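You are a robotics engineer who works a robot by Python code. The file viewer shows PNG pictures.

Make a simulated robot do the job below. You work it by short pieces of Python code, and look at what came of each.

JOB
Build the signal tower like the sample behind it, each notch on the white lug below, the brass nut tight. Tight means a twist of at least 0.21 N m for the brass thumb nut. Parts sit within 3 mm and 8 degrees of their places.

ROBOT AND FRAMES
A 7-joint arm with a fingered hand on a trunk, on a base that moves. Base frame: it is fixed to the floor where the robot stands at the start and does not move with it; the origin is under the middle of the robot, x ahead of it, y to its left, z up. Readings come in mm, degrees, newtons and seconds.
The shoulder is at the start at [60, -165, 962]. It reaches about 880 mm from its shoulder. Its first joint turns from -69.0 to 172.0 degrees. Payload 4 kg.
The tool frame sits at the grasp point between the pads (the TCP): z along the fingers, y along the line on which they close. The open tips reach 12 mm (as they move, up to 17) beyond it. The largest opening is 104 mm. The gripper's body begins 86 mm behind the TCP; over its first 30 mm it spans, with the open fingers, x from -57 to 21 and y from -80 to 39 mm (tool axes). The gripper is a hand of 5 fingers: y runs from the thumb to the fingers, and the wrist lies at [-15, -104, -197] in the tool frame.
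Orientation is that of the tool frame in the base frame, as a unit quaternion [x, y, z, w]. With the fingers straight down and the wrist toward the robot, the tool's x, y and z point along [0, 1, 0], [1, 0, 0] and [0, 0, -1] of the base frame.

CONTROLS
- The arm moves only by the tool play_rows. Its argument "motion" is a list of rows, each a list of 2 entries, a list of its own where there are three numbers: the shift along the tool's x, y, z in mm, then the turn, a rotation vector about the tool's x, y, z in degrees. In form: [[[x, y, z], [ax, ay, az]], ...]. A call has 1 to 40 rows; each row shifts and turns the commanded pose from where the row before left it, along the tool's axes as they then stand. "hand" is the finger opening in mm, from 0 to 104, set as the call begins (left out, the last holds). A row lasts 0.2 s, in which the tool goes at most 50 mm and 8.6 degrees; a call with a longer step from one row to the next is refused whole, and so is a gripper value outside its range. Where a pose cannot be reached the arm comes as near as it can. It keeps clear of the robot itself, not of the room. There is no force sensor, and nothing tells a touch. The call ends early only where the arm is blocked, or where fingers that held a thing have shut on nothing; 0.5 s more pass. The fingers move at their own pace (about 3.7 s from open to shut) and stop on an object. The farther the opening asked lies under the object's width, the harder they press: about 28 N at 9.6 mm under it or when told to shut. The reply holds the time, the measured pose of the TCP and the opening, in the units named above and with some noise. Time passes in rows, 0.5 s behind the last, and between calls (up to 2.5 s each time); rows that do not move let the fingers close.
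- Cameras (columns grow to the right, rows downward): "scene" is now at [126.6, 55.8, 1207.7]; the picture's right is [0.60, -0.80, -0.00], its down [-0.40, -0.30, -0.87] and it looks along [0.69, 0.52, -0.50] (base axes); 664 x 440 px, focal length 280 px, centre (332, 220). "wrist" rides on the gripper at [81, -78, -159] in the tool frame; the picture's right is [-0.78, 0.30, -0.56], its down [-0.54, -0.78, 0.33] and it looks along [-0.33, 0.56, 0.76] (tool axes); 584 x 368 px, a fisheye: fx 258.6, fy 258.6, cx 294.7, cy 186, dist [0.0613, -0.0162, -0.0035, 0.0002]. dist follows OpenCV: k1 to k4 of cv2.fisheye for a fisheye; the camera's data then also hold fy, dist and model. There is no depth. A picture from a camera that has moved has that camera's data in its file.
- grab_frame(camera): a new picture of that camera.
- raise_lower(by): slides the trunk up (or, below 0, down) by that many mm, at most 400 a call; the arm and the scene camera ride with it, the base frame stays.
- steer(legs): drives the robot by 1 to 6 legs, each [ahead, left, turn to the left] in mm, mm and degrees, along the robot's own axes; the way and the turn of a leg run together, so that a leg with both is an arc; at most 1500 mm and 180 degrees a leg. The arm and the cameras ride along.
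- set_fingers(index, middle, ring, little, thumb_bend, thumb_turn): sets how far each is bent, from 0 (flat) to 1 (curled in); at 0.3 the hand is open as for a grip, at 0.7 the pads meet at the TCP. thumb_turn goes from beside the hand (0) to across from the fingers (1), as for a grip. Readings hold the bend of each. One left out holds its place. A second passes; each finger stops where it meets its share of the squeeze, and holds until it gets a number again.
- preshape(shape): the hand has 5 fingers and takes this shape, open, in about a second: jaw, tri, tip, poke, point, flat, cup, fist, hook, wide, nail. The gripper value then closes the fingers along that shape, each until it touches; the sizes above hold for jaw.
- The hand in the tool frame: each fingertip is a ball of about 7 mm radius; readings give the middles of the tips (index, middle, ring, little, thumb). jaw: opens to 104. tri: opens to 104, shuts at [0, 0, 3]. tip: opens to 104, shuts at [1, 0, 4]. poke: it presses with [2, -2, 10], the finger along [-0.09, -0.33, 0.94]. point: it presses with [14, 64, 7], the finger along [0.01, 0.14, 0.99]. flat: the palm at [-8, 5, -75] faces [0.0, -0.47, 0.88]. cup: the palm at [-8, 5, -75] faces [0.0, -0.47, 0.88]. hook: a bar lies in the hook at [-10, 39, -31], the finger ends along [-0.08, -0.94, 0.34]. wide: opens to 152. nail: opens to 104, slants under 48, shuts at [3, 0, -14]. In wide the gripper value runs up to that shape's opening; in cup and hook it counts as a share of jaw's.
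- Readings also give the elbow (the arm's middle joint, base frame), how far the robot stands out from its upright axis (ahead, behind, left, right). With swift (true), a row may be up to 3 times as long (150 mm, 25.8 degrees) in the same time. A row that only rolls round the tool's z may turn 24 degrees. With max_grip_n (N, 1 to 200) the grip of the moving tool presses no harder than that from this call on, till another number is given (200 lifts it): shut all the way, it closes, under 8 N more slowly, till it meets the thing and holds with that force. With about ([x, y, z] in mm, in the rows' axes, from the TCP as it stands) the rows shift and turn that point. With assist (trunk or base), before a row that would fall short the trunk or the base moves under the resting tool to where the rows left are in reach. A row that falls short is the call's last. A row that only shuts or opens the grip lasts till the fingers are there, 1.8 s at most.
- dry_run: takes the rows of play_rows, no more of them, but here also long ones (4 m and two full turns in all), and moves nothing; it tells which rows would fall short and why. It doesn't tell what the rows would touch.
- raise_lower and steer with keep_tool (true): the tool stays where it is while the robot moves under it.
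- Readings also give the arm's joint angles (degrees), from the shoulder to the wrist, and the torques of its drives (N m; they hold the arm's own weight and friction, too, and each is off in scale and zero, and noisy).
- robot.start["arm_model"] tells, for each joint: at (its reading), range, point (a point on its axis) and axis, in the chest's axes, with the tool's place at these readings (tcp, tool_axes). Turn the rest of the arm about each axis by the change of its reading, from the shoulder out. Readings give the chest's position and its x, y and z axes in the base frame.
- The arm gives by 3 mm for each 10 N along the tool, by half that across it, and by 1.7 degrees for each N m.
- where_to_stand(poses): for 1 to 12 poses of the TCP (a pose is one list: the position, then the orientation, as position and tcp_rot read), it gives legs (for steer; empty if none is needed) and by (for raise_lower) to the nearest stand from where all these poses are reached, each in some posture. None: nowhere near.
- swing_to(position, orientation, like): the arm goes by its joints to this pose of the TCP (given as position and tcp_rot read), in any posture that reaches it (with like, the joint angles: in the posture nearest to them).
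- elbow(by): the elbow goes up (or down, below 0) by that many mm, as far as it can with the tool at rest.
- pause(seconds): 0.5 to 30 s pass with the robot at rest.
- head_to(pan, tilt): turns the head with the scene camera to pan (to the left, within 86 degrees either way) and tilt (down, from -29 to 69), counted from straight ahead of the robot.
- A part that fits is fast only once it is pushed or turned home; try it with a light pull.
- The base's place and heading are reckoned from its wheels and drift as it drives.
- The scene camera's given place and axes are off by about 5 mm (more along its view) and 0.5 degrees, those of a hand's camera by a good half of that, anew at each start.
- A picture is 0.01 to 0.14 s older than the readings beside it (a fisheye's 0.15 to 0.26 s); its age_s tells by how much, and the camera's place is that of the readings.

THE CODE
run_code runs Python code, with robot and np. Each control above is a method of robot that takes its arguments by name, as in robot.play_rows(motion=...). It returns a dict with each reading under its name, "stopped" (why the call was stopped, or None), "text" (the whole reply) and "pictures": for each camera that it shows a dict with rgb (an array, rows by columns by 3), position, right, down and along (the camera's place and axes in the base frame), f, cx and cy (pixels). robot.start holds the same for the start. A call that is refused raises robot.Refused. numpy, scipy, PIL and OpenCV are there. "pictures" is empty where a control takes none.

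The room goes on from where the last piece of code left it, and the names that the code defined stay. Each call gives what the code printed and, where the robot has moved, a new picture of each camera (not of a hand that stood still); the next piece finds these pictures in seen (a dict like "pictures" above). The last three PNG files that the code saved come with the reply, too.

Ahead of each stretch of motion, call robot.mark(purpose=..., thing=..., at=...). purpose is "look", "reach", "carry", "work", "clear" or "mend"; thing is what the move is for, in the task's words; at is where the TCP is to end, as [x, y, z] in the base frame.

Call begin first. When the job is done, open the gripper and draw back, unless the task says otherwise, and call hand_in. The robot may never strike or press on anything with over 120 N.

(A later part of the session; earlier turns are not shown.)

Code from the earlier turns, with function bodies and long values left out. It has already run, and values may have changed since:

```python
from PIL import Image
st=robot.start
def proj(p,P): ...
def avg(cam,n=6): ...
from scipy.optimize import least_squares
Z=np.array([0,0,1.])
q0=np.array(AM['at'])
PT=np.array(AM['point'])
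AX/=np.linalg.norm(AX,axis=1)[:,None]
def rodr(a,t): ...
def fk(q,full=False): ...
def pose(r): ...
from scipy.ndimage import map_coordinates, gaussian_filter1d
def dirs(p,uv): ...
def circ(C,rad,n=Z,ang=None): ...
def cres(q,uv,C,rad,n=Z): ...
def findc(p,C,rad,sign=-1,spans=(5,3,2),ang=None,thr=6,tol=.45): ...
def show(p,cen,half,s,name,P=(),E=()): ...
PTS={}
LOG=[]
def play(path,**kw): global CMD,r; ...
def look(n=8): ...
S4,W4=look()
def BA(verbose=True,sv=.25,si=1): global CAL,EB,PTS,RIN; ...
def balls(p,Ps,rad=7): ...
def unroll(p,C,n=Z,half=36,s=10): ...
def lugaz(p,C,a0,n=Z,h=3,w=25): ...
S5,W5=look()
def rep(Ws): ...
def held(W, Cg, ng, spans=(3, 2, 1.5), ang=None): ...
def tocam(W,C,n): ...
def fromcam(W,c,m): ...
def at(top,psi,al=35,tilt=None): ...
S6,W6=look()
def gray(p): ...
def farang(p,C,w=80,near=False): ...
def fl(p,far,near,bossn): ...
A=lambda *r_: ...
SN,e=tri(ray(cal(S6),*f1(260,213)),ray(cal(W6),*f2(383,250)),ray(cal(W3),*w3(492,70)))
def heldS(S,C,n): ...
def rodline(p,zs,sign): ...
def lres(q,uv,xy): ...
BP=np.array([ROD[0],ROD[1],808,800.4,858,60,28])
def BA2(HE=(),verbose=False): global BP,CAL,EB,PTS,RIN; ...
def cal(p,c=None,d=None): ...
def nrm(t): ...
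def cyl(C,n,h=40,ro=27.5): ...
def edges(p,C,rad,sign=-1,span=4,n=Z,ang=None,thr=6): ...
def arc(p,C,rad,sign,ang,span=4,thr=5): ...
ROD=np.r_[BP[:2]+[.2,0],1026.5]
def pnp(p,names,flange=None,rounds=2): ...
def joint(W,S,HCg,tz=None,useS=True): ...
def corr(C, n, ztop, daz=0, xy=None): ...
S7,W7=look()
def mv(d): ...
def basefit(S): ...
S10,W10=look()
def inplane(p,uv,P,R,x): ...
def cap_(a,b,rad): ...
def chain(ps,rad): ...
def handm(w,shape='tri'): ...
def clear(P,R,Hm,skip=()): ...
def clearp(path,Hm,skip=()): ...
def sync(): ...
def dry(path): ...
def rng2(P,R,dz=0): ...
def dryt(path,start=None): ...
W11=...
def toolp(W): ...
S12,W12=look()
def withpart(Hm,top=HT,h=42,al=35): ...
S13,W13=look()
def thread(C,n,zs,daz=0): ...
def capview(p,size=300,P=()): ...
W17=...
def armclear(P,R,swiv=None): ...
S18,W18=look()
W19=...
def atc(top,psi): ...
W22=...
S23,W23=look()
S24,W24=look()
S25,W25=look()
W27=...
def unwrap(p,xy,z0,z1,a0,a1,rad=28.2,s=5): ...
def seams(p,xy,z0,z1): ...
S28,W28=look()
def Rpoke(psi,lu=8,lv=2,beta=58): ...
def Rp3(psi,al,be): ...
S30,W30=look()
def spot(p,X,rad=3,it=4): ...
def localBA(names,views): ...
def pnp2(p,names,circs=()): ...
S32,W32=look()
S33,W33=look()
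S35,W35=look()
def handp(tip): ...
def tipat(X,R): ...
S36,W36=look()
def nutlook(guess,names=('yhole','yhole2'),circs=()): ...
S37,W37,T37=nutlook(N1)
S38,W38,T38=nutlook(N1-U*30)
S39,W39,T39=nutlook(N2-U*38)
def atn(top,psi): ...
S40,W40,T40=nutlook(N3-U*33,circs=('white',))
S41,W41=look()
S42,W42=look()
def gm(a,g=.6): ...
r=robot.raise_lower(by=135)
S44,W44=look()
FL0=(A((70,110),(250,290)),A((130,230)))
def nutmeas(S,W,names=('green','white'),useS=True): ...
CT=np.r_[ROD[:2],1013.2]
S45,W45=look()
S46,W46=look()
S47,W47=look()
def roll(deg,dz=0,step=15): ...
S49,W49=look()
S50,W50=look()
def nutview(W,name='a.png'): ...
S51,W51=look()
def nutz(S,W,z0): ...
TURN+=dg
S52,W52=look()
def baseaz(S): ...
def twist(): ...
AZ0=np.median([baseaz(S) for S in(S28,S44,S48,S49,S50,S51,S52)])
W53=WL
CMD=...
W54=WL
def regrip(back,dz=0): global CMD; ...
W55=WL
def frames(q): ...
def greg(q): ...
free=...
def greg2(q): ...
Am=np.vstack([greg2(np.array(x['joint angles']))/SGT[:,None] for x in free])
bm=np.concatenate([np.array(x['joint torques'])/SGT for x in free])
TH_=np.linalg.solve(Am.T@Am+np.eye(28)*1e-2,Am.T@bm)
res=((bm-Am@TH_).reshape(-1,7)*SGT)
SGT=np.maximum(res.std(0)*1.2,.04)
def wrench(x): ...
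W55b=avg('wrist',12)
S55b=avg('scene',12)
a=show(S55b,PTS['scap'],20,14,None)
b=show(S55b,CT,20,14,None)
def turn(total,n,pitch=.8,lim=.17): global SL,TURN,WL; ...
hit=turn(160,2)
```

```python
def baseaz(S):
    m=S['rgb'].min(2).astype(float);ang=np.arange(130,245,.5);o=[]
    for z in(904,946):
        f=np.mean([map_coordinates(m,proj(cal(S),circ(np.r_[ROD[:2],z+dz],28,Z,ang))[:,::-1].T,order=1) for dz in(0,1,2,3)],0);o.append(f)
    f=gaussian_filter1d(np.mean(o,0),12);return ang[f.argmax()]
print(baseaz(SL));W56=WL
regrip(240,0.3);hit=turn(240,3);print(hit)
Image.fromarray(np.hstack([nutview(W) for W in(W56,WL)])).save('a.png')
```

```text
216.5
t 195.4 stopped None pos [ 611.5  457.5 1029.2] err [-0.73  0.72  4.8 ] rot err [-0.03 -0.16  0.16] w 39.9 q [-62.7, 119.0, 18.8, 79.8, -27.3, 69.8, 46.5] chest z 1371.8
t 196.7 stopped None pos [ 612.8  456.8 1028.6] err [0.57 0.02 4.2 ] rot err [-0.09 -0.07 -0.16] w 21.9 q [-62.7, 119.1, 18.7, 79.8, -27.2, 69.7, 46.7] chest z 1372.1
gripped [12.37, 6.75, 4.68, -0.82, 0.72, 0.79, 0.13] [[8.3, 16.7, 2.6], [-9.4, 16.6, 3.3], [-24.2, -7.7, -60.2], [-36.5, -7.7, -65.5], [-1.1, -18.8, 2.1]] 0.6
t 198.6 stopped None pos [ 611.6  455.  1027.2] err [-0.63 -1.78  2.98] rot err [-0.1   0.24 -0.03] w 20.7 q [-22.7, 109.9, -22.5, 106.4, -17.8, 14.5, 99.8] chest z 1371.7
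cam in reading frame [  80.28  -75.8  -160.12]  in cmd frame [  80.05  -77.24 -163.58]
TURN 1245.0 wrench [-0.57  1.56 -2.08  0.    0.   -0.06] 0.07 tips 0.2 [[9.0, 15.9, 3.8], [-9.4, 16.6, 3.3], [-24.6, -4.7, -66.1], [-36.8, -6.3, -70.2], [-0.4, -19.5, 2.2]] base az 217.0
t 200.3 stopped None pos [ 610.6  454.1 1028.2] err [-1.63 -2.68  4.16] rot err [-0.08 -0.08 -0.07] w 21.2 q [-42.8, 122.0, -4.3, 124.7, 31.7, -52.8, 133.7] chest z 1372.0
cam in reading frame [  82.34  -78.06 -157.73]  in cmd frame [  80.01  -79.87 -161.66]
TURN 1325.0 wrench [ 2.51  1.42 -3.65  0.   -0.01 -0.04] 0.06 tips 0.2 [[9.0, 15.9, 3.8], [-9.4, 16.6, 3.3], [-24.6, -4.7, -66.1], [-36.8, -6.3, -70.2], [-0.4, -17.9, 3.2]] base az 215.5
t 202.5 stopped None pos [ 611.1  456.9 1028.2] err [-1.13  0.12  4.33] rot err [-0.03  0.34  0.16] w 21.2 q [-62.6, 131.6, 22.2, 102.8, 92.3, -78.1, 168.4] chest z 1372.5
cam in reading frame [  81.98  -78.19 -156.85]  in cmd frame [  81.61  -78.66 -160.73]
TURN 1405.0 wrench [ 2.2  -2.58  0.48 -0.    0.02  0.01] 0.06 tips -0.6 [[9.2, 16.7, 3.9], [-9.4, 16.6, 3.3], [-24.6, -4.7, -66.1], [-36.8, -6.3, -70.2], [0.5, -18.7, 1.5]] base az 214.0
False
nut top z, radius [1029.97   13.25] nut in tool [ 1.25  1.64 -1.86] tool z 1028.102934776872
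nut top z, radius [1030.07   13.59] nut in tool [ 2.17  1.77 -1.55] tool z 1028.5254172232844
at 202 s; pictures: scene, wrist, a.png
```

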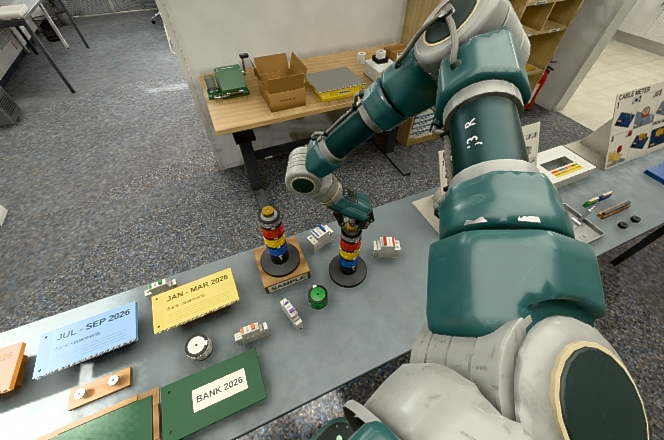

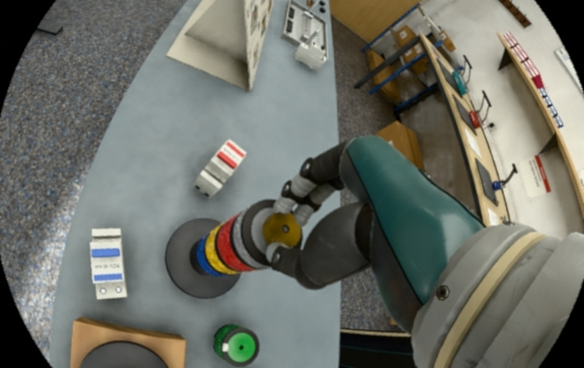

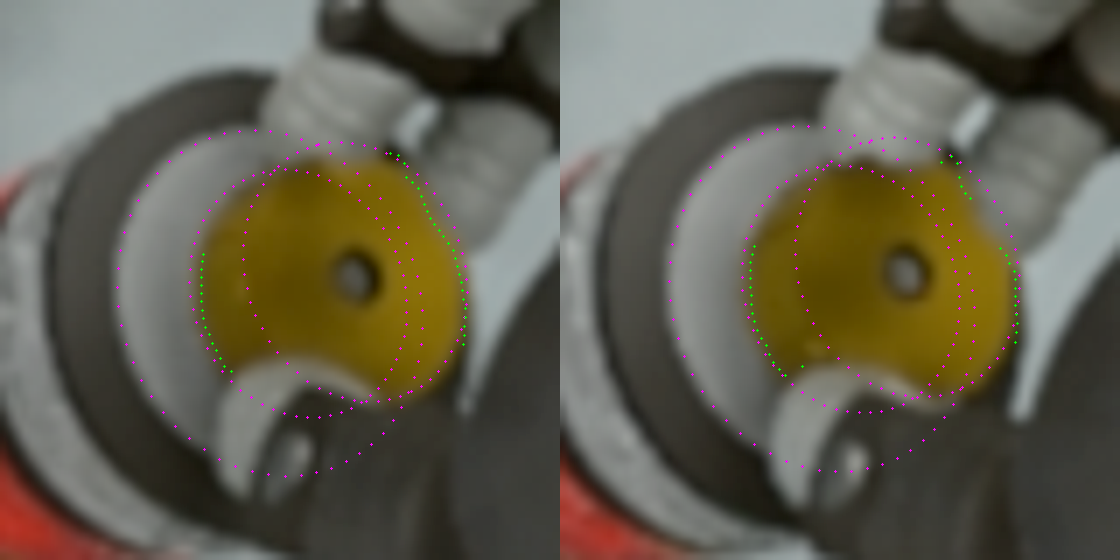

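```python
W57=WL
regrip(240,1.8);hit=turn(240,3);print(hit)
Image.fromarray(np.hstack([nutview(W) for W in(W57,WL)])).save('a.png')
```

```text
t 207.7 stopped None pos [ 612.4  456.6 1027.3] err [ 0.17 -0.18  5.23] rot err [-0.29  0.21 -0.  ] w 39.9 q [-63.0, 119.7, 18.2, 79.3, -26.3, 69.8, 46.1] chest z 1371.7
t 209.2 stopped None pos [ 612.4  456.6 1026.9] err [ 0.17 -0.18  4.83] rot err [-0.23  0.12 -0.  ] w 20.6 q [-62.9, 119.6, 18.1, 79.5, -26.3, 69.7, 46.2] chest z 1371.9
gripped [11.19, 6.69, 4.78, -1.17, 0.78, 1.02, 0.05] [[7.9, 16.5, 2.8], [-8.8, 15.4, 3.0], [-25.2, -6.5, -61.7], [-36.1, -6.9, -67.9], [0.4, -18.1, 2.1]] -0.9
t 211.0 stopped None pos [ 610.9  454.3 1027.5] err [-1.33 -2.48  5.61] rot err [-0.21  0.25 -0.26] w 21.1 q [-23.0, 110.3, -22.7, 106.8, -15.8, 14.0, 98.0] chest z 1371.7
cam in reading frame [  80.34  -76.48 -157.28]  in cmd frame [  81.03  -78.1  -163.51]
TURN 1485.0 wrench [-3.22  1.72  3.87 -0.   -0.01 -0.1 ] 0.06 tips 2.3 [[9.7, 16.0, 2.4], [-8.5, 16.0, 2.8], [-25.1, -3.8, -66.3], [-37.4, -5.2, -70.7], [-1.7, -17.2, 1.8]] base az 216.5
t 212.9 stopped None pos [ 610.5  455.4 1026.9] err [-1.73 -1.38  5.19] rot err [-0.24  0.08  0.42] w 20.9 q [-42.2, 121.0, -4.3, 124.9, 31.8, -52.9, 132.0] chest z 1371.6
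cam in reading frame [  80.87  -78.16 -158.03]  in cmd frame [  79.62  -80.28 -162.99]
TURN 1565.0 wrench [ 2.58  0.78  1.01 -0.01  0.04 -0.23] 0.06 tips 2.6 [[9.7, 16.0, 2.4], [-9.3, 17.0, 2.6], [-25.1, -3.8, -66.3], [-37.4, -5.2, -70.7], [-2.4, -16.9, 2.2]] base az 215.0
True
nut top z, radius [1030.07   13.59] nut in tool [ 2.17  1.77 -1.55] tool z 1028.5254172232844
nut top z, radius [1029.55   14.13] nut in tool [ 1.12  2.36 -2.21] tool z 1027.3453790228648
at 213 s; pictures: scene, wrist, a.png
```

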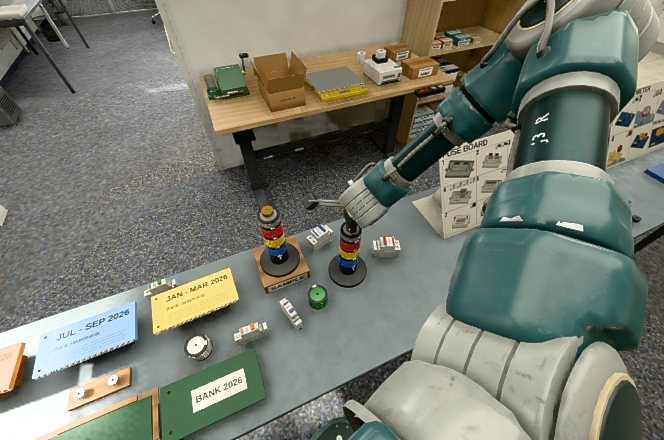

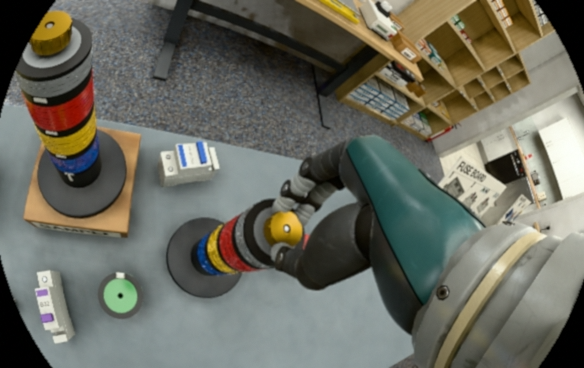

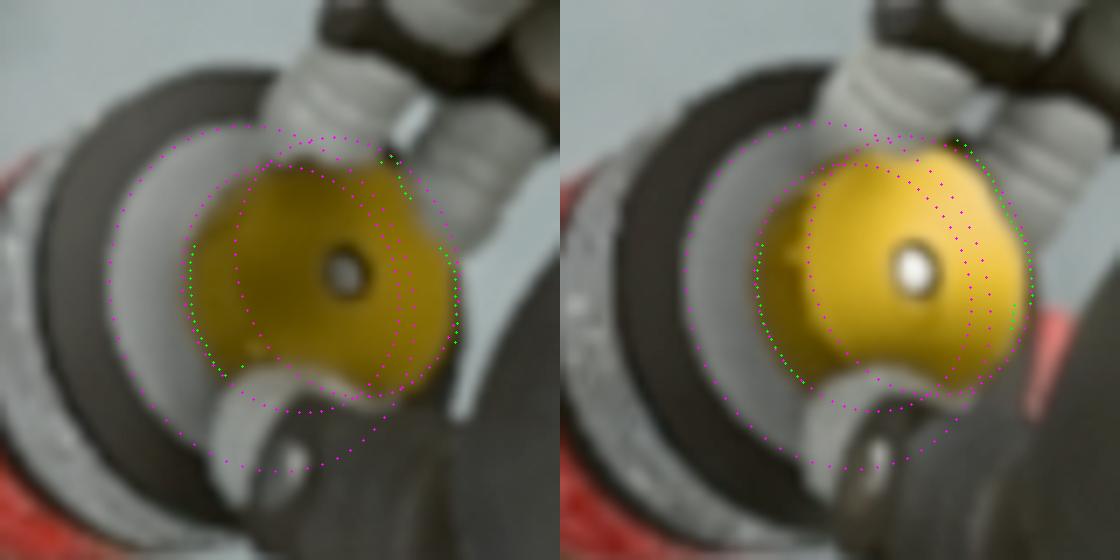

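```python
S,W=look()
from PIL import Image
Image.fromarray(S['rgb']).save('S.png'); Image.fromarray(W['rgb']).save('W.png')
print(baseaz(S), TURN, CMD)
```

```text
cam in reading frame [  80.87  -78.16 -158.03]  in cmd frame [  79.62  -80.28 -162.99]
215.0 1565.0 [array([ 612.23,  456.78, 1021.71]), array([[-0.02,  1.  ,  0.  ],
       [ 1.  ,  0.02,  0.  ],
       [ 0.  ,  0.  , -1.  ]])]
at 213 s; pictures: S.png, W.png
```

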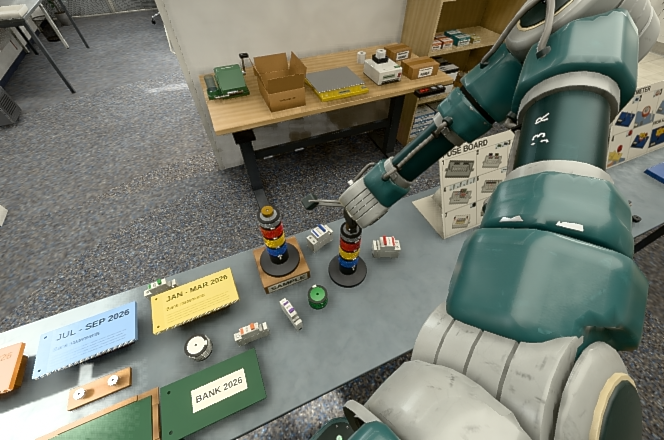

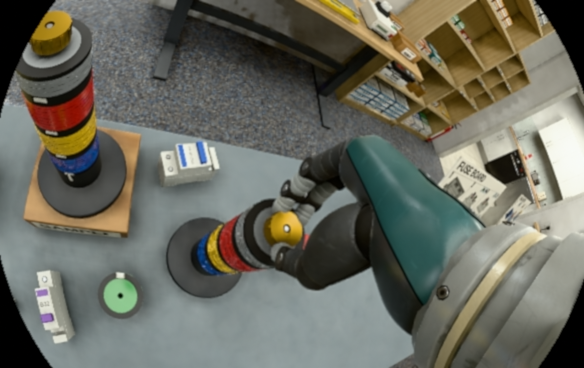

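```python
print(r.keys())
print(r['text'])
im=Image.fromarray(W['rgb']).crop((240,175,340,285)).resize((900,990),Image.BICUBIC); im.save('Wz.png')
im=Image.fromarray(S['rgb']).crop((240,170,400,300)).resize((1120,910),Image.BICUBIC); im.save('Sz.png')
```

```text
dict_keys(['stopped', 'text', 'time', 'position', 'tcp_rot', 'width', 'shape', 'bend', 'fingertips', 'joint angles', 'joint torques', 'elbow', "joints allow a turn about the tool's z of", 'trunk travel left (down, up)', 'robot x, y, heading', 'stands out', 'chest position', 'chest axes', 'head pan, tilt', 'pictures'])
time: 212.9
position: [610.5, 455.4, 1026.9]
tcp_rot: [0.697, 0.717, -0.002, 0.001]
width: 20.9
shape: tri
bend: [0.63, 0.63, 1.0, 1.0, 0.62, 1.0]
fingertips: [[9.7, 16.0, 2.4], [-9.3, 17.0, 2.6], [-25.1, -3.8, -66.3], [-37.4, -5.2, -70.7], [-2.4, -16.9, 2.2]]
joint angles: [-42.2, 121.0, -4.3, 124.9, 31.8, -52.9, 132.0]
joint torques: [10.29, 9.77, 5.82, -1.07, -0.6, -0.48, 0.26]
elbow: [509.2, 256.0, 1486.4]
joints allow a turn about the tool's z of: [110.0, -360.0]
trunk travel left (down, up): [-866.0, 44.0]
robot x, y, heading: [41.4, 425.6, 46.8]
stands out: [456.0, 240.0, 240.0, 543.0]
chest position: [48.1, 423.3, 1371.6]
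chest axes: [[0.6845, 0.729, -0.0017], [-0.729, 0.6845, 0.0041], [0.0042, -0.0016, 1.0]]
head pan, tilt: [-42.1, 50.0]
at 213 s; pictures: Wz.png, Sz.png
```

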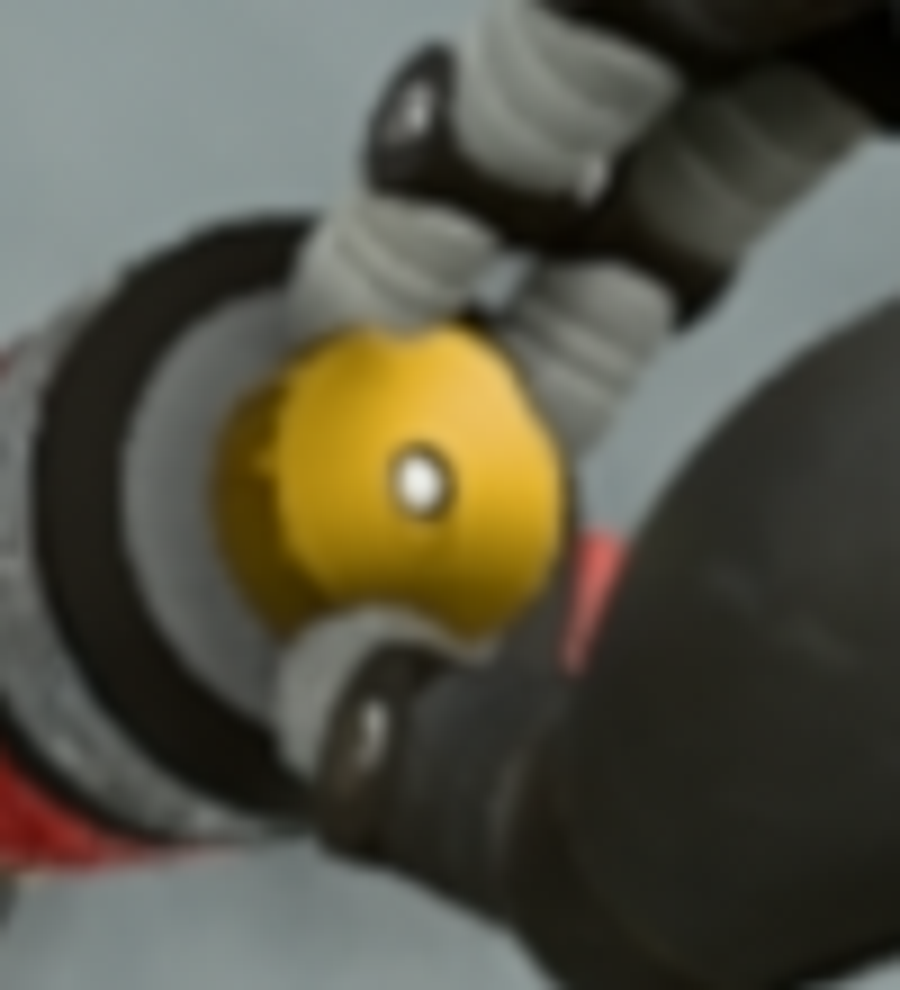

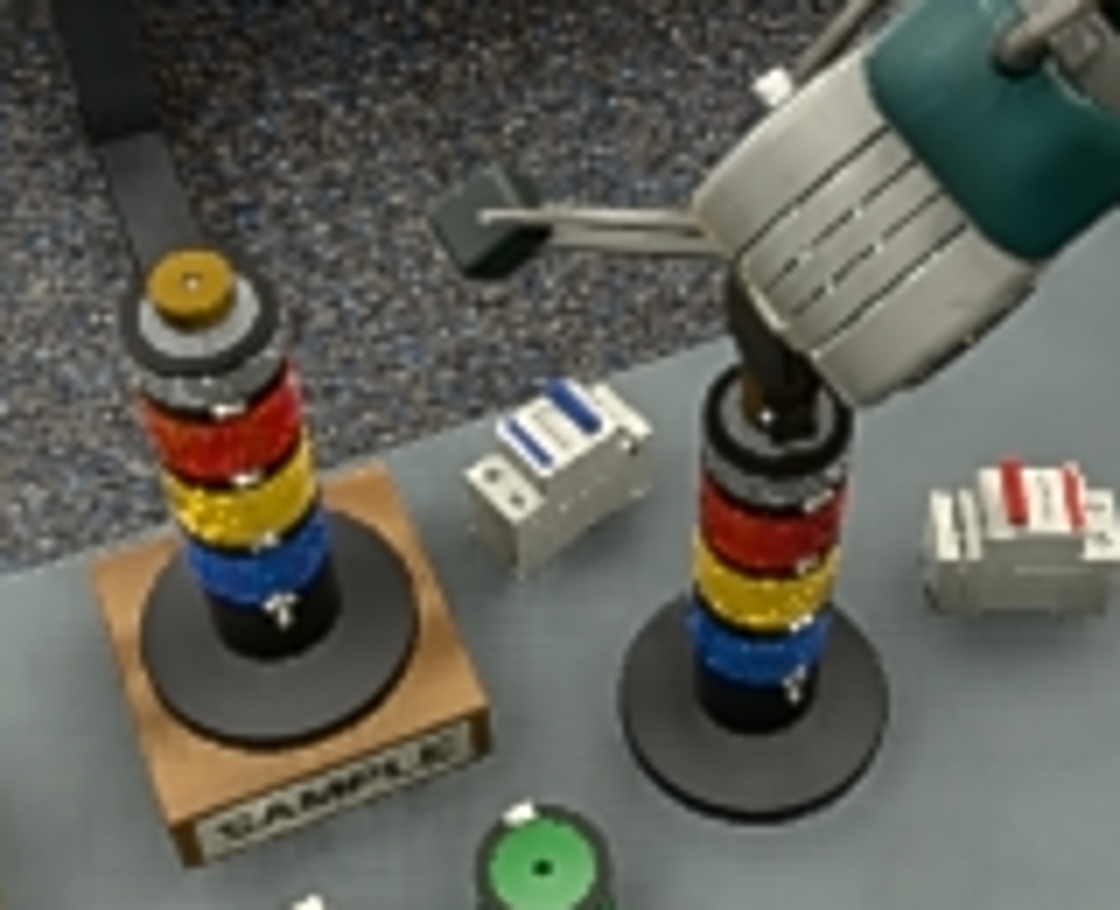

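```python
robot.mark(purpose='work',thing='brass thumb nut',at=[611,455,1027])
path=[tuple(CMD)]+roll(25,.05,10)
print(dryt(path))
W_b=W
play(path,hand=12.5,max_grip_n=27);TURN+=25
SL,WL=look(8);SL['D6']=S52['D6'];w,sd=wrench(r)
print('TURN',TURN,'wrench',w,sd,'tips',twist(),r['fingertips'],'base az',baseaz(SL),r['joint torques'])
a=Image.fromarray(W_b['rgb']).crop((240,175,340,285)).resize((600,660),Image.BICUBIC)
b=Image.fromarray(WL['rgb']).crop((240,175,340,285)).resize((600,660),Image.BICUBIC)
Image.fromarray(np.hstack([a,b])).save('Wz.png')
Image.fromarray(SL['rgb']).crop((240,170,400,300)).resize((1120,910),Image.BICUBIC).save('Sz.png')
```

```text
every row is in reach
t 214.4 stopped None pos [ 608.6  456.8 1028. ] err [-3.63  0.02  6.34] rot err [0.23 0.28 0.39] w 19.0 q [-51.7, 124.6, 8.4, 121.5, 50.6, -65.3, 145.1] chest z 1372.4
cam in reading frame [  82.32  -77.69 -157.49]  in cmd frame [  80.1   -80.61 -164.44]
TURN 1590.0 wrench [ 3.16 -3.13  1.3  -0.02  0.02 -0.2 ] 0.06410176614057883 tips -6.6 [[7.8, 17.6, 3.1], [-9.1, 8.7, 0.9], [-25.1, -3.8, -66.3], [-37.4, -5.2, -70.7], [5.9, -15.5, 1.6]] base az 244.5 [11.78, 7.98, 4.9, -2.76, -0.96, -1.27, 0.28]
at 214 s; pictures: scene, wrist, Wz.png, Sz.png
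```

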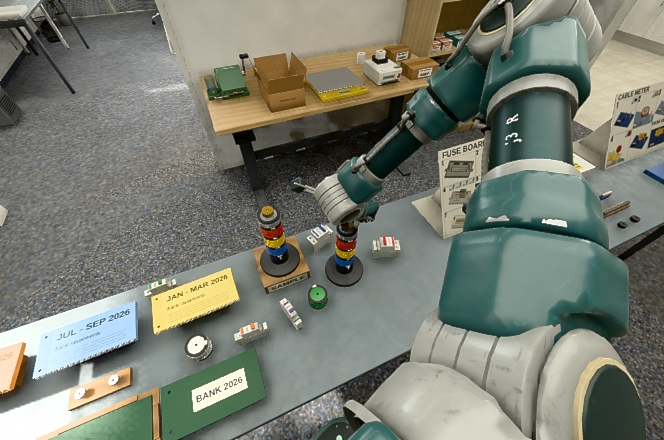

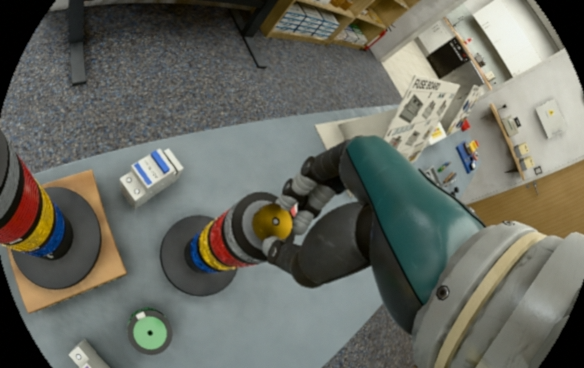

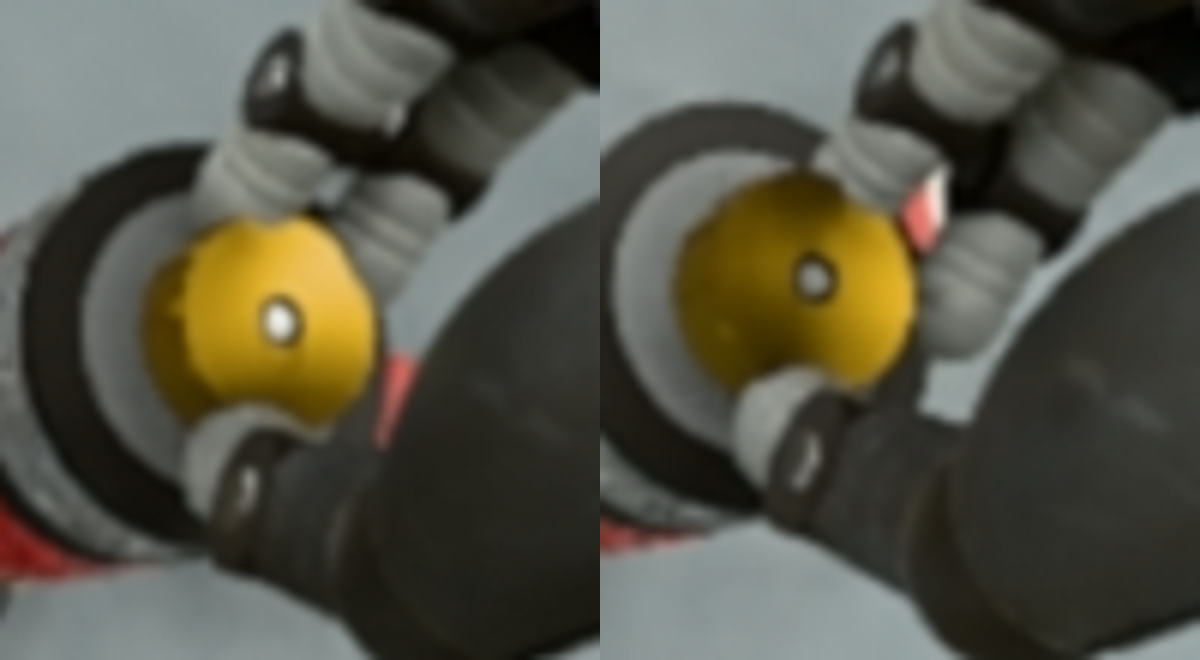

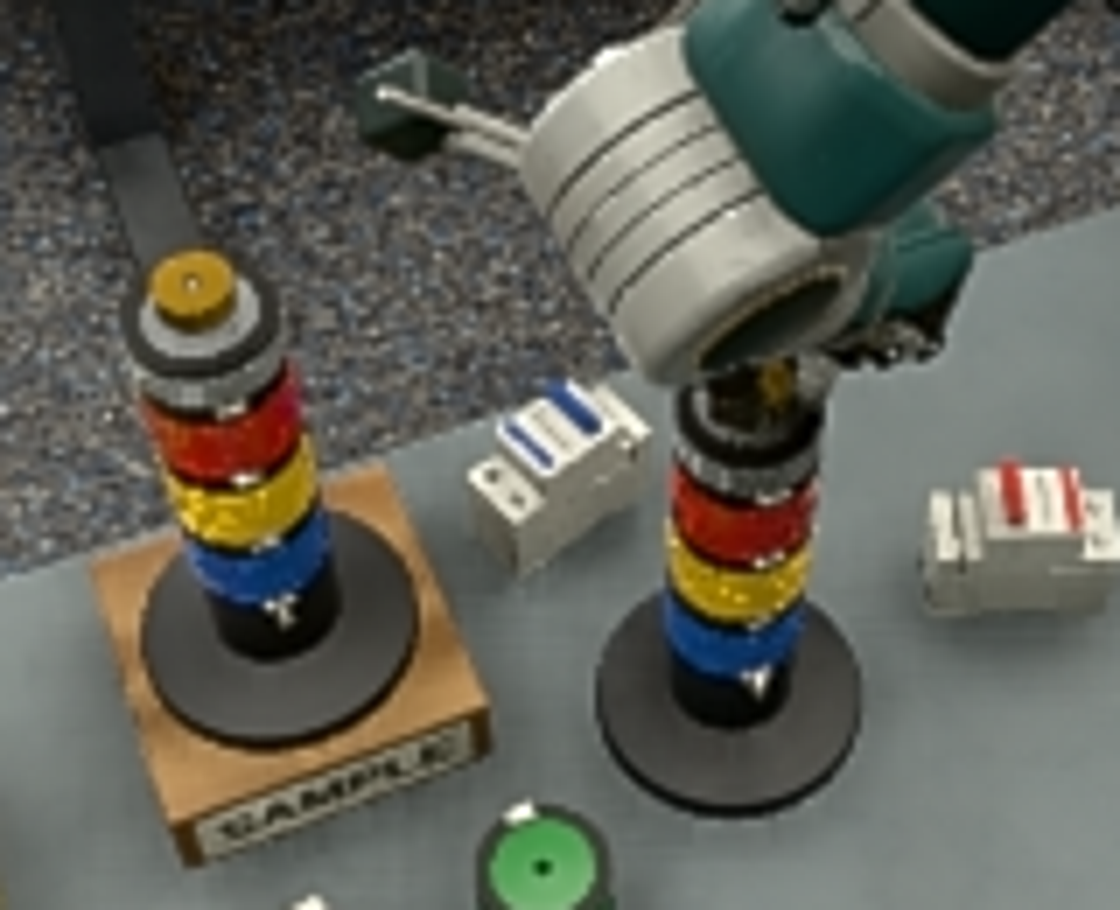

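```python
def basefit2(S,c0):
    c=np.array(c0,float);q=cal(S)
    for sp in (7,4,3):
        d=np.r_[c,0]-S['position'];a=np.degrees(np.arctan2(d[1],d[0]))
        L=[(arc(S,np.r_[c,z],60,1,a+an,span=sp)[0],z) for z,an in zip(BP[2:4],(A((-85,-50),(50,85)),A((95,265))))]
        s=least_squares(lambda x:np.concatenate([cres(q,E,np.r_[x,z],BP[5]) for E,z in L]),c,loss='soft_l1',f_scale=.2);c=s.x
    return c,s.fun.std()
def lugaz(S,c,ang=np.arange(150,250,.5)):
    m=S['rgb'].min(2).astype(float);o=[];q=cal(S)
    for z,rad in((850,27.6),(861,28),(904,28),(946,28),(988,28)):
        f=np.mean([map_coordinates(m,proj(q,circ(np.r_[c,z+dz],rad,Z,ang))[:,::-1].T,order=1) for dz in(0,1,2,3)],0)
        f=gaussian_filter1d(f,10);k=(ang<232);o.append(ang[k][f[k].argmax()])
    return o
S['D6']=S52['D6']
c_old,e=basefit2(S,BP[:2]);print(c_old,e,lugaz(S,c_old))
c_new,e=basefit2(SL,BP[:2]+[1,10]);print(c_new,e,lugaz(SL,c_new),c_new-c_old)
ims=[]
for s_,c in((S,c_old),(SL,c_new)):
    ims.append(show(s_,(346,255),(28,38),12,None,P=[circ(np.r_[c,BP[2]],60.1),circ(np.r_[c,1012.6],27.5)]))
Image.fromarray(np.hstack(ims)).save('a.png')
Image.fromarray(WL['rgb']).crop((150,160,350,310)).resize((1200,900),Image.BICUBIC).save('Wz.png')
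```

```text
[612.52 456.36] 0.11231747086748452 [np.float64(217.0), np.float64(217.5), np.float64(219.5), np.float64(213.0), np.float64(214.5)]
[613.99 467.25] 0.12767956228899943 [np.float64(209.0), np.float64(207.0), np.float64(200.0), np.float64(203.5), np.float64(205.5)] [ 1.46 10.9 ]
at 214 s; pictures: a.png, Wz.png
```

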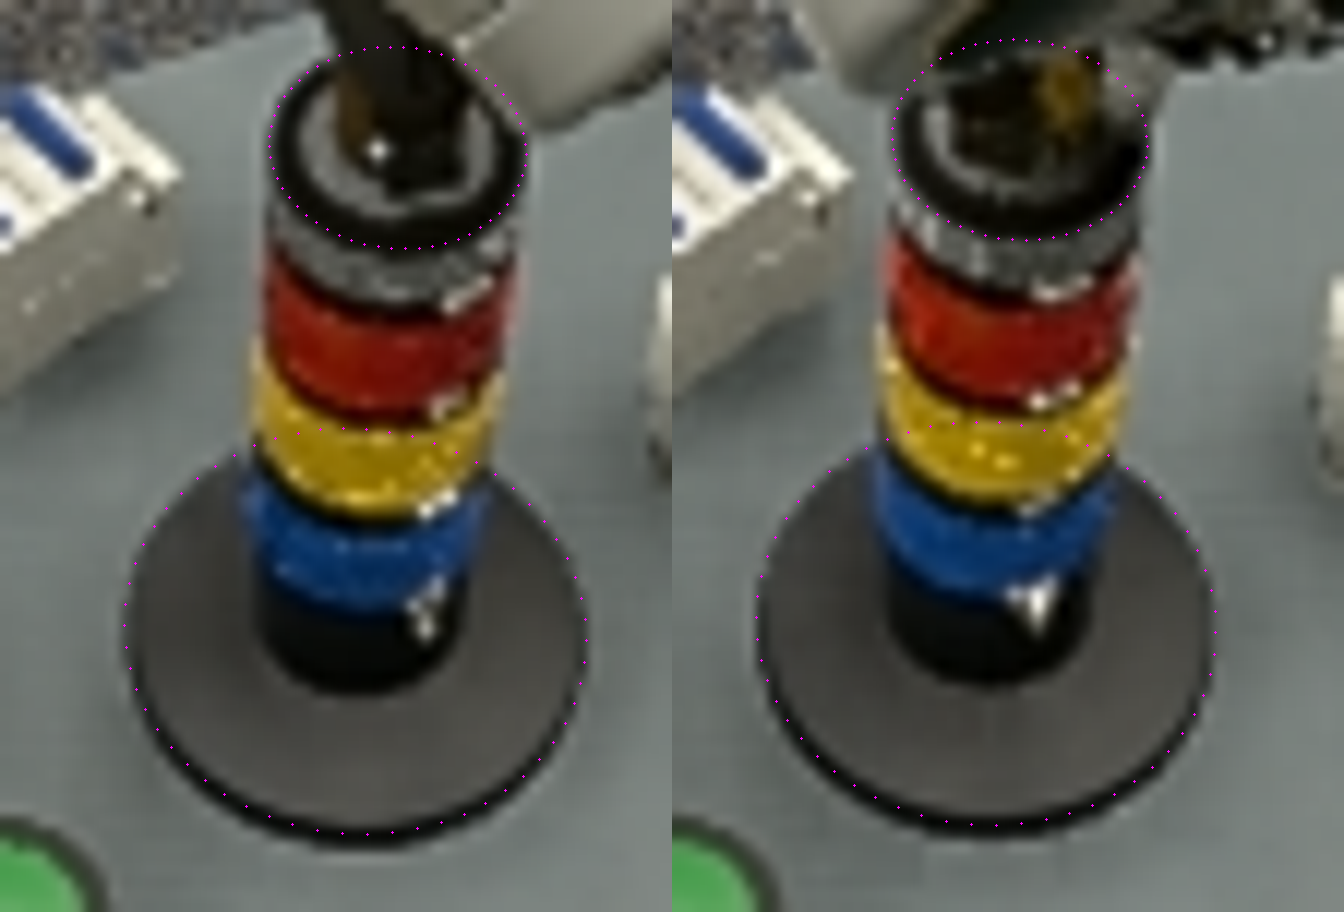

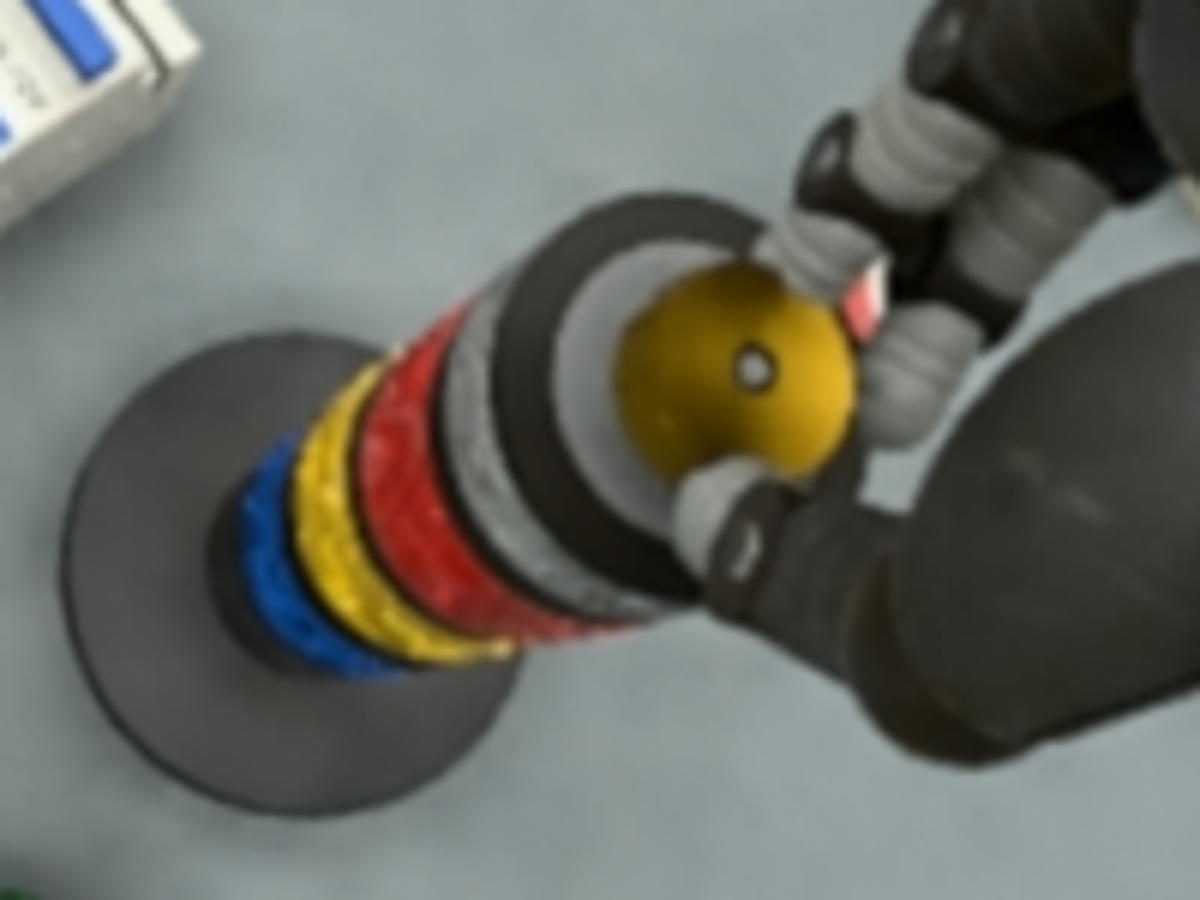

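```python
np.set_printoptions(linewidth=200,suppress=True,precision=2)
for Wk in LOG[-22:]:
    x=Wk['r'];P,R=pose(x);c=Wk['cmd']
    w,sd=wrench(x)
    yaw=np.degrees(np.arctan2(R[1,1],R[0,1]))
    f=np.array(x['fingertips'])
    print(x['time'],'yaw %.0f'%yaw,'P',P,'P-cmd',P-c[0],'w',x['width'],'F',w[:3],'Mz %.2f'%w[5],'t7',x['joint torques'][6],'tips',f[0],f[1],f[4])
g=robot.grab_frame(camera='wrist');print(g.keys(),g['text'][:600])
print(SGT)
```

```text
137.4 yaw 133 P [ 612.1  457.3 1043.4] P-cmd [ 1.28 -1.13  0.3 ] w 20.3 F [-0.1  -0.24  0.6 ] Mz 0.04 t7 -0.03 tips [ 9.1 16.1  2.9] [-9.2 16.3  3.3] [  0.8 -18.    3.3]
138.4 yaw 133 P [ 611.6  457.4 1037.6] P-cmd [-0.17 -0.38  0.5 ] w 20.6 F [ 0.3   1.68 -0.69] Mz -0.06 t7 0.07 tips [ 9.1 16.1  2.9] [-8.1 16.1  3.1] [  0.8 -18.    3.3]
139.5 yaw 133 P [ 611.5  455.  1035.5] P-cmd [-0.67 -2.48  1.4 ] w 20.6 F [0.   0.39 0.29] Mz -0.03 t7 0.07 tips [ 9.1 16.1  2.9] [-8.1 16.1  3.1] [  0.8 -18.    3.3]
140.4 yaw 133 P [ 612.6  456.2 1030.7] P-cmd [-0.07 -1.28  2.1 ] w 20.7 F [ 0.62 -0.22 -0.83] Mz -0.03 t7 0.01 tips [ 9.1 16.1  2.9] [-8.1 16.1  3.1] [  0.8 -18.    3.3]
143.3 yaw 43 P [ 610.9  456.4 1029.7] P-cmd [-1.77 -1.08  3.6 ] w 20.5 F [ 2.06  0.13 -4.45] Mz -0.01 t7 -0.01 tips [ 8.9 14.8  3. ] [-8.1 16.1  3.1] [ -0.1 -19.6   2.5]
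147.2 yaw -97 P [ 611.8  457.3 1028.6] P-cmd [-0.87 -0.18  3.3 ] w 20.9 F [ 3.57 -1.14 -8.96] Mz 0.00 t7 -0.01 tips [ 8.3 15.5  3.4] [-9.3 16.3  2.8] [ -0.5 -17.6   3.4]
151.1 yaw 133 P [ 611.5  456.3 1028.1] P-cmd [-1.17 -1.18  1.3 ] w 39.6 F [ 0.13  0.1  -0.15] Mz 0.04 t7 -0.03 tips [ 9.2 25.6  4.2] [-9.9 25.6  3.8] [ -0.3 -27.9   2.3]
156.9 yaw -82 P [ 610.9  455.7 1027.9] P-cmd [-1.33 -1.08  1.8 ] w 20.7 F [-2.05  1.73 -3.87] Mz 0.07 t7 -0.18 tips [ 8.1 16.4  3.5] [-8.9 17.9  4.7] [  0.3 -17.7   2.3]
165.2 yaw 69 P [ 611.3  455.2 1027.9] P-cmd [-0.93 -1.58  1.23] w 19.5 F [ 0.77 -1.02  1.14] Mz -0.06 t7 0.03 tips [ 9.3 16.3  3.6] [-8.8 16.6  4.3] [  0.2 -18.2   3.7]
166.7 yaw -5 P [ 611.3  455.5 1027.7] P-cmd [-0.93 -1.28  1.25] w 19.6 F [-0.99  0.66  2.98] Mz -0.07 t7 0.08 tips [ 8.2 15.5  4.8] [-8.8 16.6  4.3] [  0.2 -18.2   3.7]
168.2 yaw -79 P [ 611.6  456.1 1029. ] P-cmd [-0.63 -0.68  2.78] w 19.5 F [-0.88  0.58  3.44] Mz -0.04 t7 0.04 tips [ 8.2 15.5  4.8] [-8.9 16.3  4.4] [  0.2 -18.2   3.7]
178.9 yaw -79 P [ 610.1  456.2 1029. ] P-cmd [-2.13 -0.58  2.77] w 19.6 F [ 1.65 -2.43  0.91] Mz -0.09 t7 0.2 tips [ 7.5 16.6  3.4] [-9.5 15.1  3.2] [  0.  -18.4   2.7]
187.0 yaw 81 P [ 611.6  455.7 1027.3] P-cmd [-0.63 -1.08  2.24] w 21.1 F [ 1.39 -0.16 -2.39] Mz 0.02 t7 -0.01 tips [ 9.9 15.5  3.2] [-8.6 16.2  3.1] [ -1.  -17.7   2.3]
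188.9 yaw 1 P [ 611.1  455.7 1027.4] P-cmd [-1.13 -1.08  2.52] w 20.4 F [ 1.12  1.63 -1.78] Mz 0.05 t7 0.02 tips [ 9.9 15.5  3.2] [-8.1 17.2  4.5] [ -1.  -17.7   2.3]
190.7 yaw -79 P [ 611.   456.2 1028.1] P-cmd [-1.23 -0.58  3.4 ] w 20.8 F [ 1.86  1.77 -0.25] Mz -0.07 t7 0.05 tips [ 9.9 15.5  3.2] [-9.  17.5  3.9] [ -0.2 -16.7   2.1]
198.6 yaw 81 P [ 611.6  455.  1027.2] P-cmd [-0.63 -1.78  2.98] w 20.7 F [-0.57  1.56 -2.08] Mz -0.06 t7 0.1 tips [ 9.  15.9  3.8] [-9.4 16.6  3.3] [ -0.4 -19.5   2.2]
200.3 yaw 1 P [ 610.6  454.1 1028.2] P-cmd [-1.63 -2.68  4.16] w 21.2 F [ 2.51  1.42 -3.65] Mz -0.04 t7 0.12 tips [ 9.  15.9  3.8] [-9.4 16.6  3.3] [ -0.4 -17.9   3.2]
202.5 yaw -79 P [ 611.1  456.9 1028.2] P-cmd [-1.13  0.12  4.33] w 21.2 F [ 2.2  -2.58  0.48] Mz 0.01 t7 0.12 tips [ 9.2 16.7  3.9] [-9.4 16.6  3.3] [  0.5 -18.7   1.5]
211.0 yaw 81 P [ 610.9  454.3 1027.5] P-cmd [-1.33 -2.48  5.61] w 21.1 F [-3.22  1.72  3.87] Mz -0.10 t7 0.21 tips [ 9.7 16.   2.4] [-8.5 16.   2.8] [ -1.7 -17.2   1.8]
212.9 yaw 2 P [ 610.5  455.4 1026.9] P-cmd [-1.73 -1.38  5.19] w 20.9 F [2.58 0.78 1.01] Mz -0.23 t7 0.26 tips [ 9.7 16.   2.4] [-9.3 17.   2.6] [ -2.4 -16.9   2.2]
212.9 yaw 2 P [ 610.5  455.4 1026.9] P-cmd [-1.73 -1.38  5.19] w 20.9 F [2.58 0.78 1.01] Mz -0.23 t7 0.26 tips [ 9.7 16.   2.4] [-9.3 17.   2.6] [ -2.4 -16.9   2.2]
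214.4 yaw -23 P [ 608.6  456.8 1028. ] P-cmd [-3.63  0.02  6.34] w 19.0 F [ 3.16 -3.13  1.3 ] Mz -0.20 t7 0.28 tips [ 7.8 17.6  3.1] [-9.1  8.7  0.9] [  5.9 -15.5   1.6]
dict_keys(['stopped', 'text', 'taken', 'pictures']) taken
[0.43 0.5  0.19 0.29 0.08 0.07 0.05]
at 214 s; pictures: none, as the robot has not moved
```

```python
r_loaded=r
robot.mark(purpose='mend',thing='brass thumb nut',at=[613,467,1027])
play([tuple(CMD)],hand=54)
S2,W2=look(8);S2['D6']=S52['D6'];w,sd=wrench(r)
print('wrench',w,r['fingertips'],r['joint torques'],np.array(r_loaded['joint torques'])-r['joint torques'])
c2,e=basefit2(S2,c_new);print(c2,e,lugaz(S2,c2),c2-c_old)
Image.fromarray(W2['rgb']).crop((150,160,350,310)).resize((1200,900),Image.BICUBIC).save('Wz.png')
```

```text
t 216.0 stopped None pos [ 611.6  456.4 1027.2] err [-0.63 -0.38  5.54] rot err [-0.03  0.25  0.04] w 54.2 q [-51.6, 124.7, 8.4, 121.4, 50.9, -65.4, 145.2] chest z 1371.9
cam in reading frame [  81.95  -79.69 -159.28]  in cmd frame [  81.66  -79.55 -164.94]
wrench [ 0.07 -0.18 -0.44  0.    0.01  0.02] [[8.6, 34.8, 3.9], [-9.0, 34.5, 3.7], [-25.1, -7.3, -55.6], [-36.0, -8.4, -62.7], [0.4, -36.1, 3.1]] [10.75, 6.43, 4.32, -0.57, -0.39, -0.62, -0.02] [ 1.03  1.55  0.58 -2.19 -0.57 -0.65  0.3 ]
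[613.32 467.08] 0.1228782699502001 [np.float64(206.5), np.float64(201.5), np.float64(205.5), np.float64(199.0), np.float64(200.5)] [ 0.79 10.73]
at 216 s; pictures: scene, wrist, Wz.png
```

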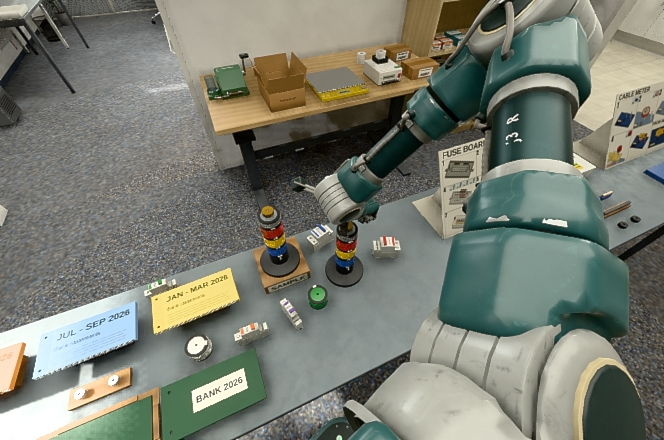

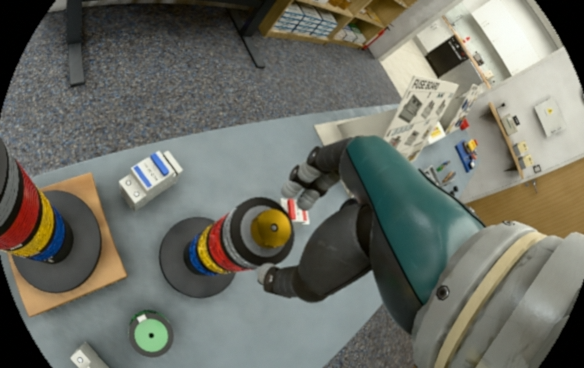

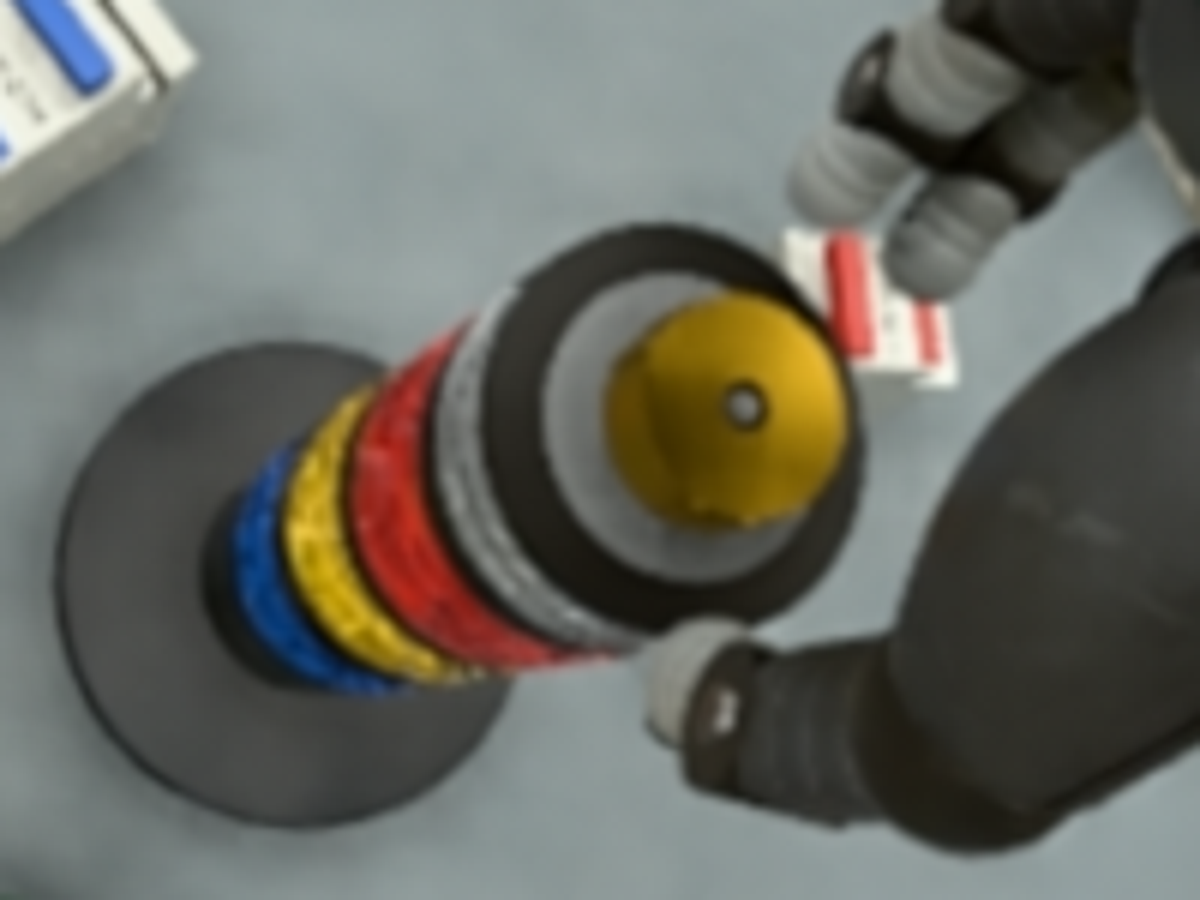

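```python
BP0,CT0,ROD0=BP.copy(),CT.copy(),ROD.copy()
def towerfit(W,c0,names=('green',),verbose=True):
    c=np.array(c0,float);W['D6']=np.zeros(6);sg=np.array([1.5]*3+[.12]*3)
    for it in range(3):
        q=cal(W);Cc=np.r_[c,1012.6];a=np.degrees(np.arctan2(*(Cc-W['position'])[1::-1]))
        E=findc(W,Cc,RIN,spans=(4,2),ang=farang(W,Cc,65,True))[0]
        L=[(E,1012.6,RIN,EB[1])]+[(arc(W,np.r_[c,z],60,1,a+an)[0],z,BP[5],0) for z,an in zip(BP[2:4],FL0)]
        G=[]
        for k in names:
            try: G.append((findc(W,PTS[k],RIN,spans=(5,3),ang=farang(W,SN,105,True) if k=='scap' else None,tol=.35)[0],PTS[k],RIN,EB[1]))
            except Exception as e: print('no',k)
        def f(x):
            q=cal(W,None,x[:6])
            return np.concatenate([x[:6]/sg]+[(cres(q,E,np.r_[x[6:],z],rad)-b)/.3 for E,z,rad,b in L]+[(cres(q,E,C,rad)-b)/.35 for E,C,rad,b in G])
        s=least_squares(f,np.r_[W['D6'],c],loss='soft_l1',f_scale=2);W['D6']=s.x[:6];c=s.x[6:]
    P,R=toolp(W)
    if verbose: print('tower',c,'D6',W['D6'],'rms',round(.3*np.sqrt((s.fun[6:]**2).mean()),2),'true tcp',P,'tcp-cmd',P-W['cmd'][0],'nut top in tool',R.T@(np.r_[c,1029]-P))
    return c,P,R
cW,Pt,Rt=towerfit(W2,c2+[.4,-.2])
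_=towerfit(W_b,ROD0[:2],('green','scap'))
_=towerfit(WL,c2+[.4,-.2])
BP[:2]=cW;CT[:2]=cW;ROD[:2]=cW
Image.fromarray(nutview(W2)).save('a.png')
q=cal(W2)
# rod tip / hole centre
g_=W2['rgb'].astype(float);sub=g_[220:234,267:281,2];yy,xx=np.mgrid[220:234,267:281];w_=np.clip(sub-sub.max()*.5,0,None);uv=np.array([[(xx*w_).sum()/w_.sum(),(yy*w_).sum()/w_.sum()]]);d=dirs(q,uv)[0];o=q['position']
t=((cW-o[:2])@d[:2])/(d[:2]@d[:2]);print(uv,'rod tip',o+t*d)
# full top rim
Wy=dict(W2);c=W2['rgb'].astype(float);Wy['g']=200*(c[...,0]-c[...,2])/(c[...,0]+c[...,2]+20)
for src,nm in((Wy,'chroma'),(W2,'luma')):
    C=np.r_[cW,1029.];E1=edges(src,C,14,-1,3,ang=farang(W2,C,85));s=least_squares(lambda x:cres(q,E1,np.r_[cW,x[0]],x[1]),[1029,14],loss='soft_l1',f_scale=.3);print(nm,s.x,len(E1),s.fun.std())
```

```text
tower [613.88 467.16] D6 [ 0.14 -1.    0.61 -0.11 -0.28  0.01] rms 0.08 true tcp [ 611.14  456.68 1028.42] tcp-cmd [-1.09 -0.1   6.76] nut top in tool [10.69 -1.72 -0.61]
tower [612.63 456.21] D6 [-0.34 -0.42  1.27  0.11 -0.19  0.07] rms 0.08 true tcp [ 610.18  454.97 1027.23] tcp-cmd [-2.04 -1.81  5.52] nut top in tool [ 1.16  2.48 -1.77]
tower [613.85 465.14] D6 [-5.02 -1.43 -0.   -0.08 -0.84  0.  ] rms 0.11 true tcp [ 606.47  455.57 1027.61] tcp-cmd [-5.76 -1.21  5.94] nut top in tool [11.72  2.97 -1.34]
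nut top z, radius [1030.27   14.44] nut in tool [10.65 -1.9  -1.98] tool z 1028.3187978453107
[[273.75 227.22]] rod tip [ 613.57  467.01 1027.58]
chroma [1029.94   14.63] 43 1.0867395748402466
luma [1027.38   14.88] 43 0.38898050074892987
at 216 s; pictures: a.png
```

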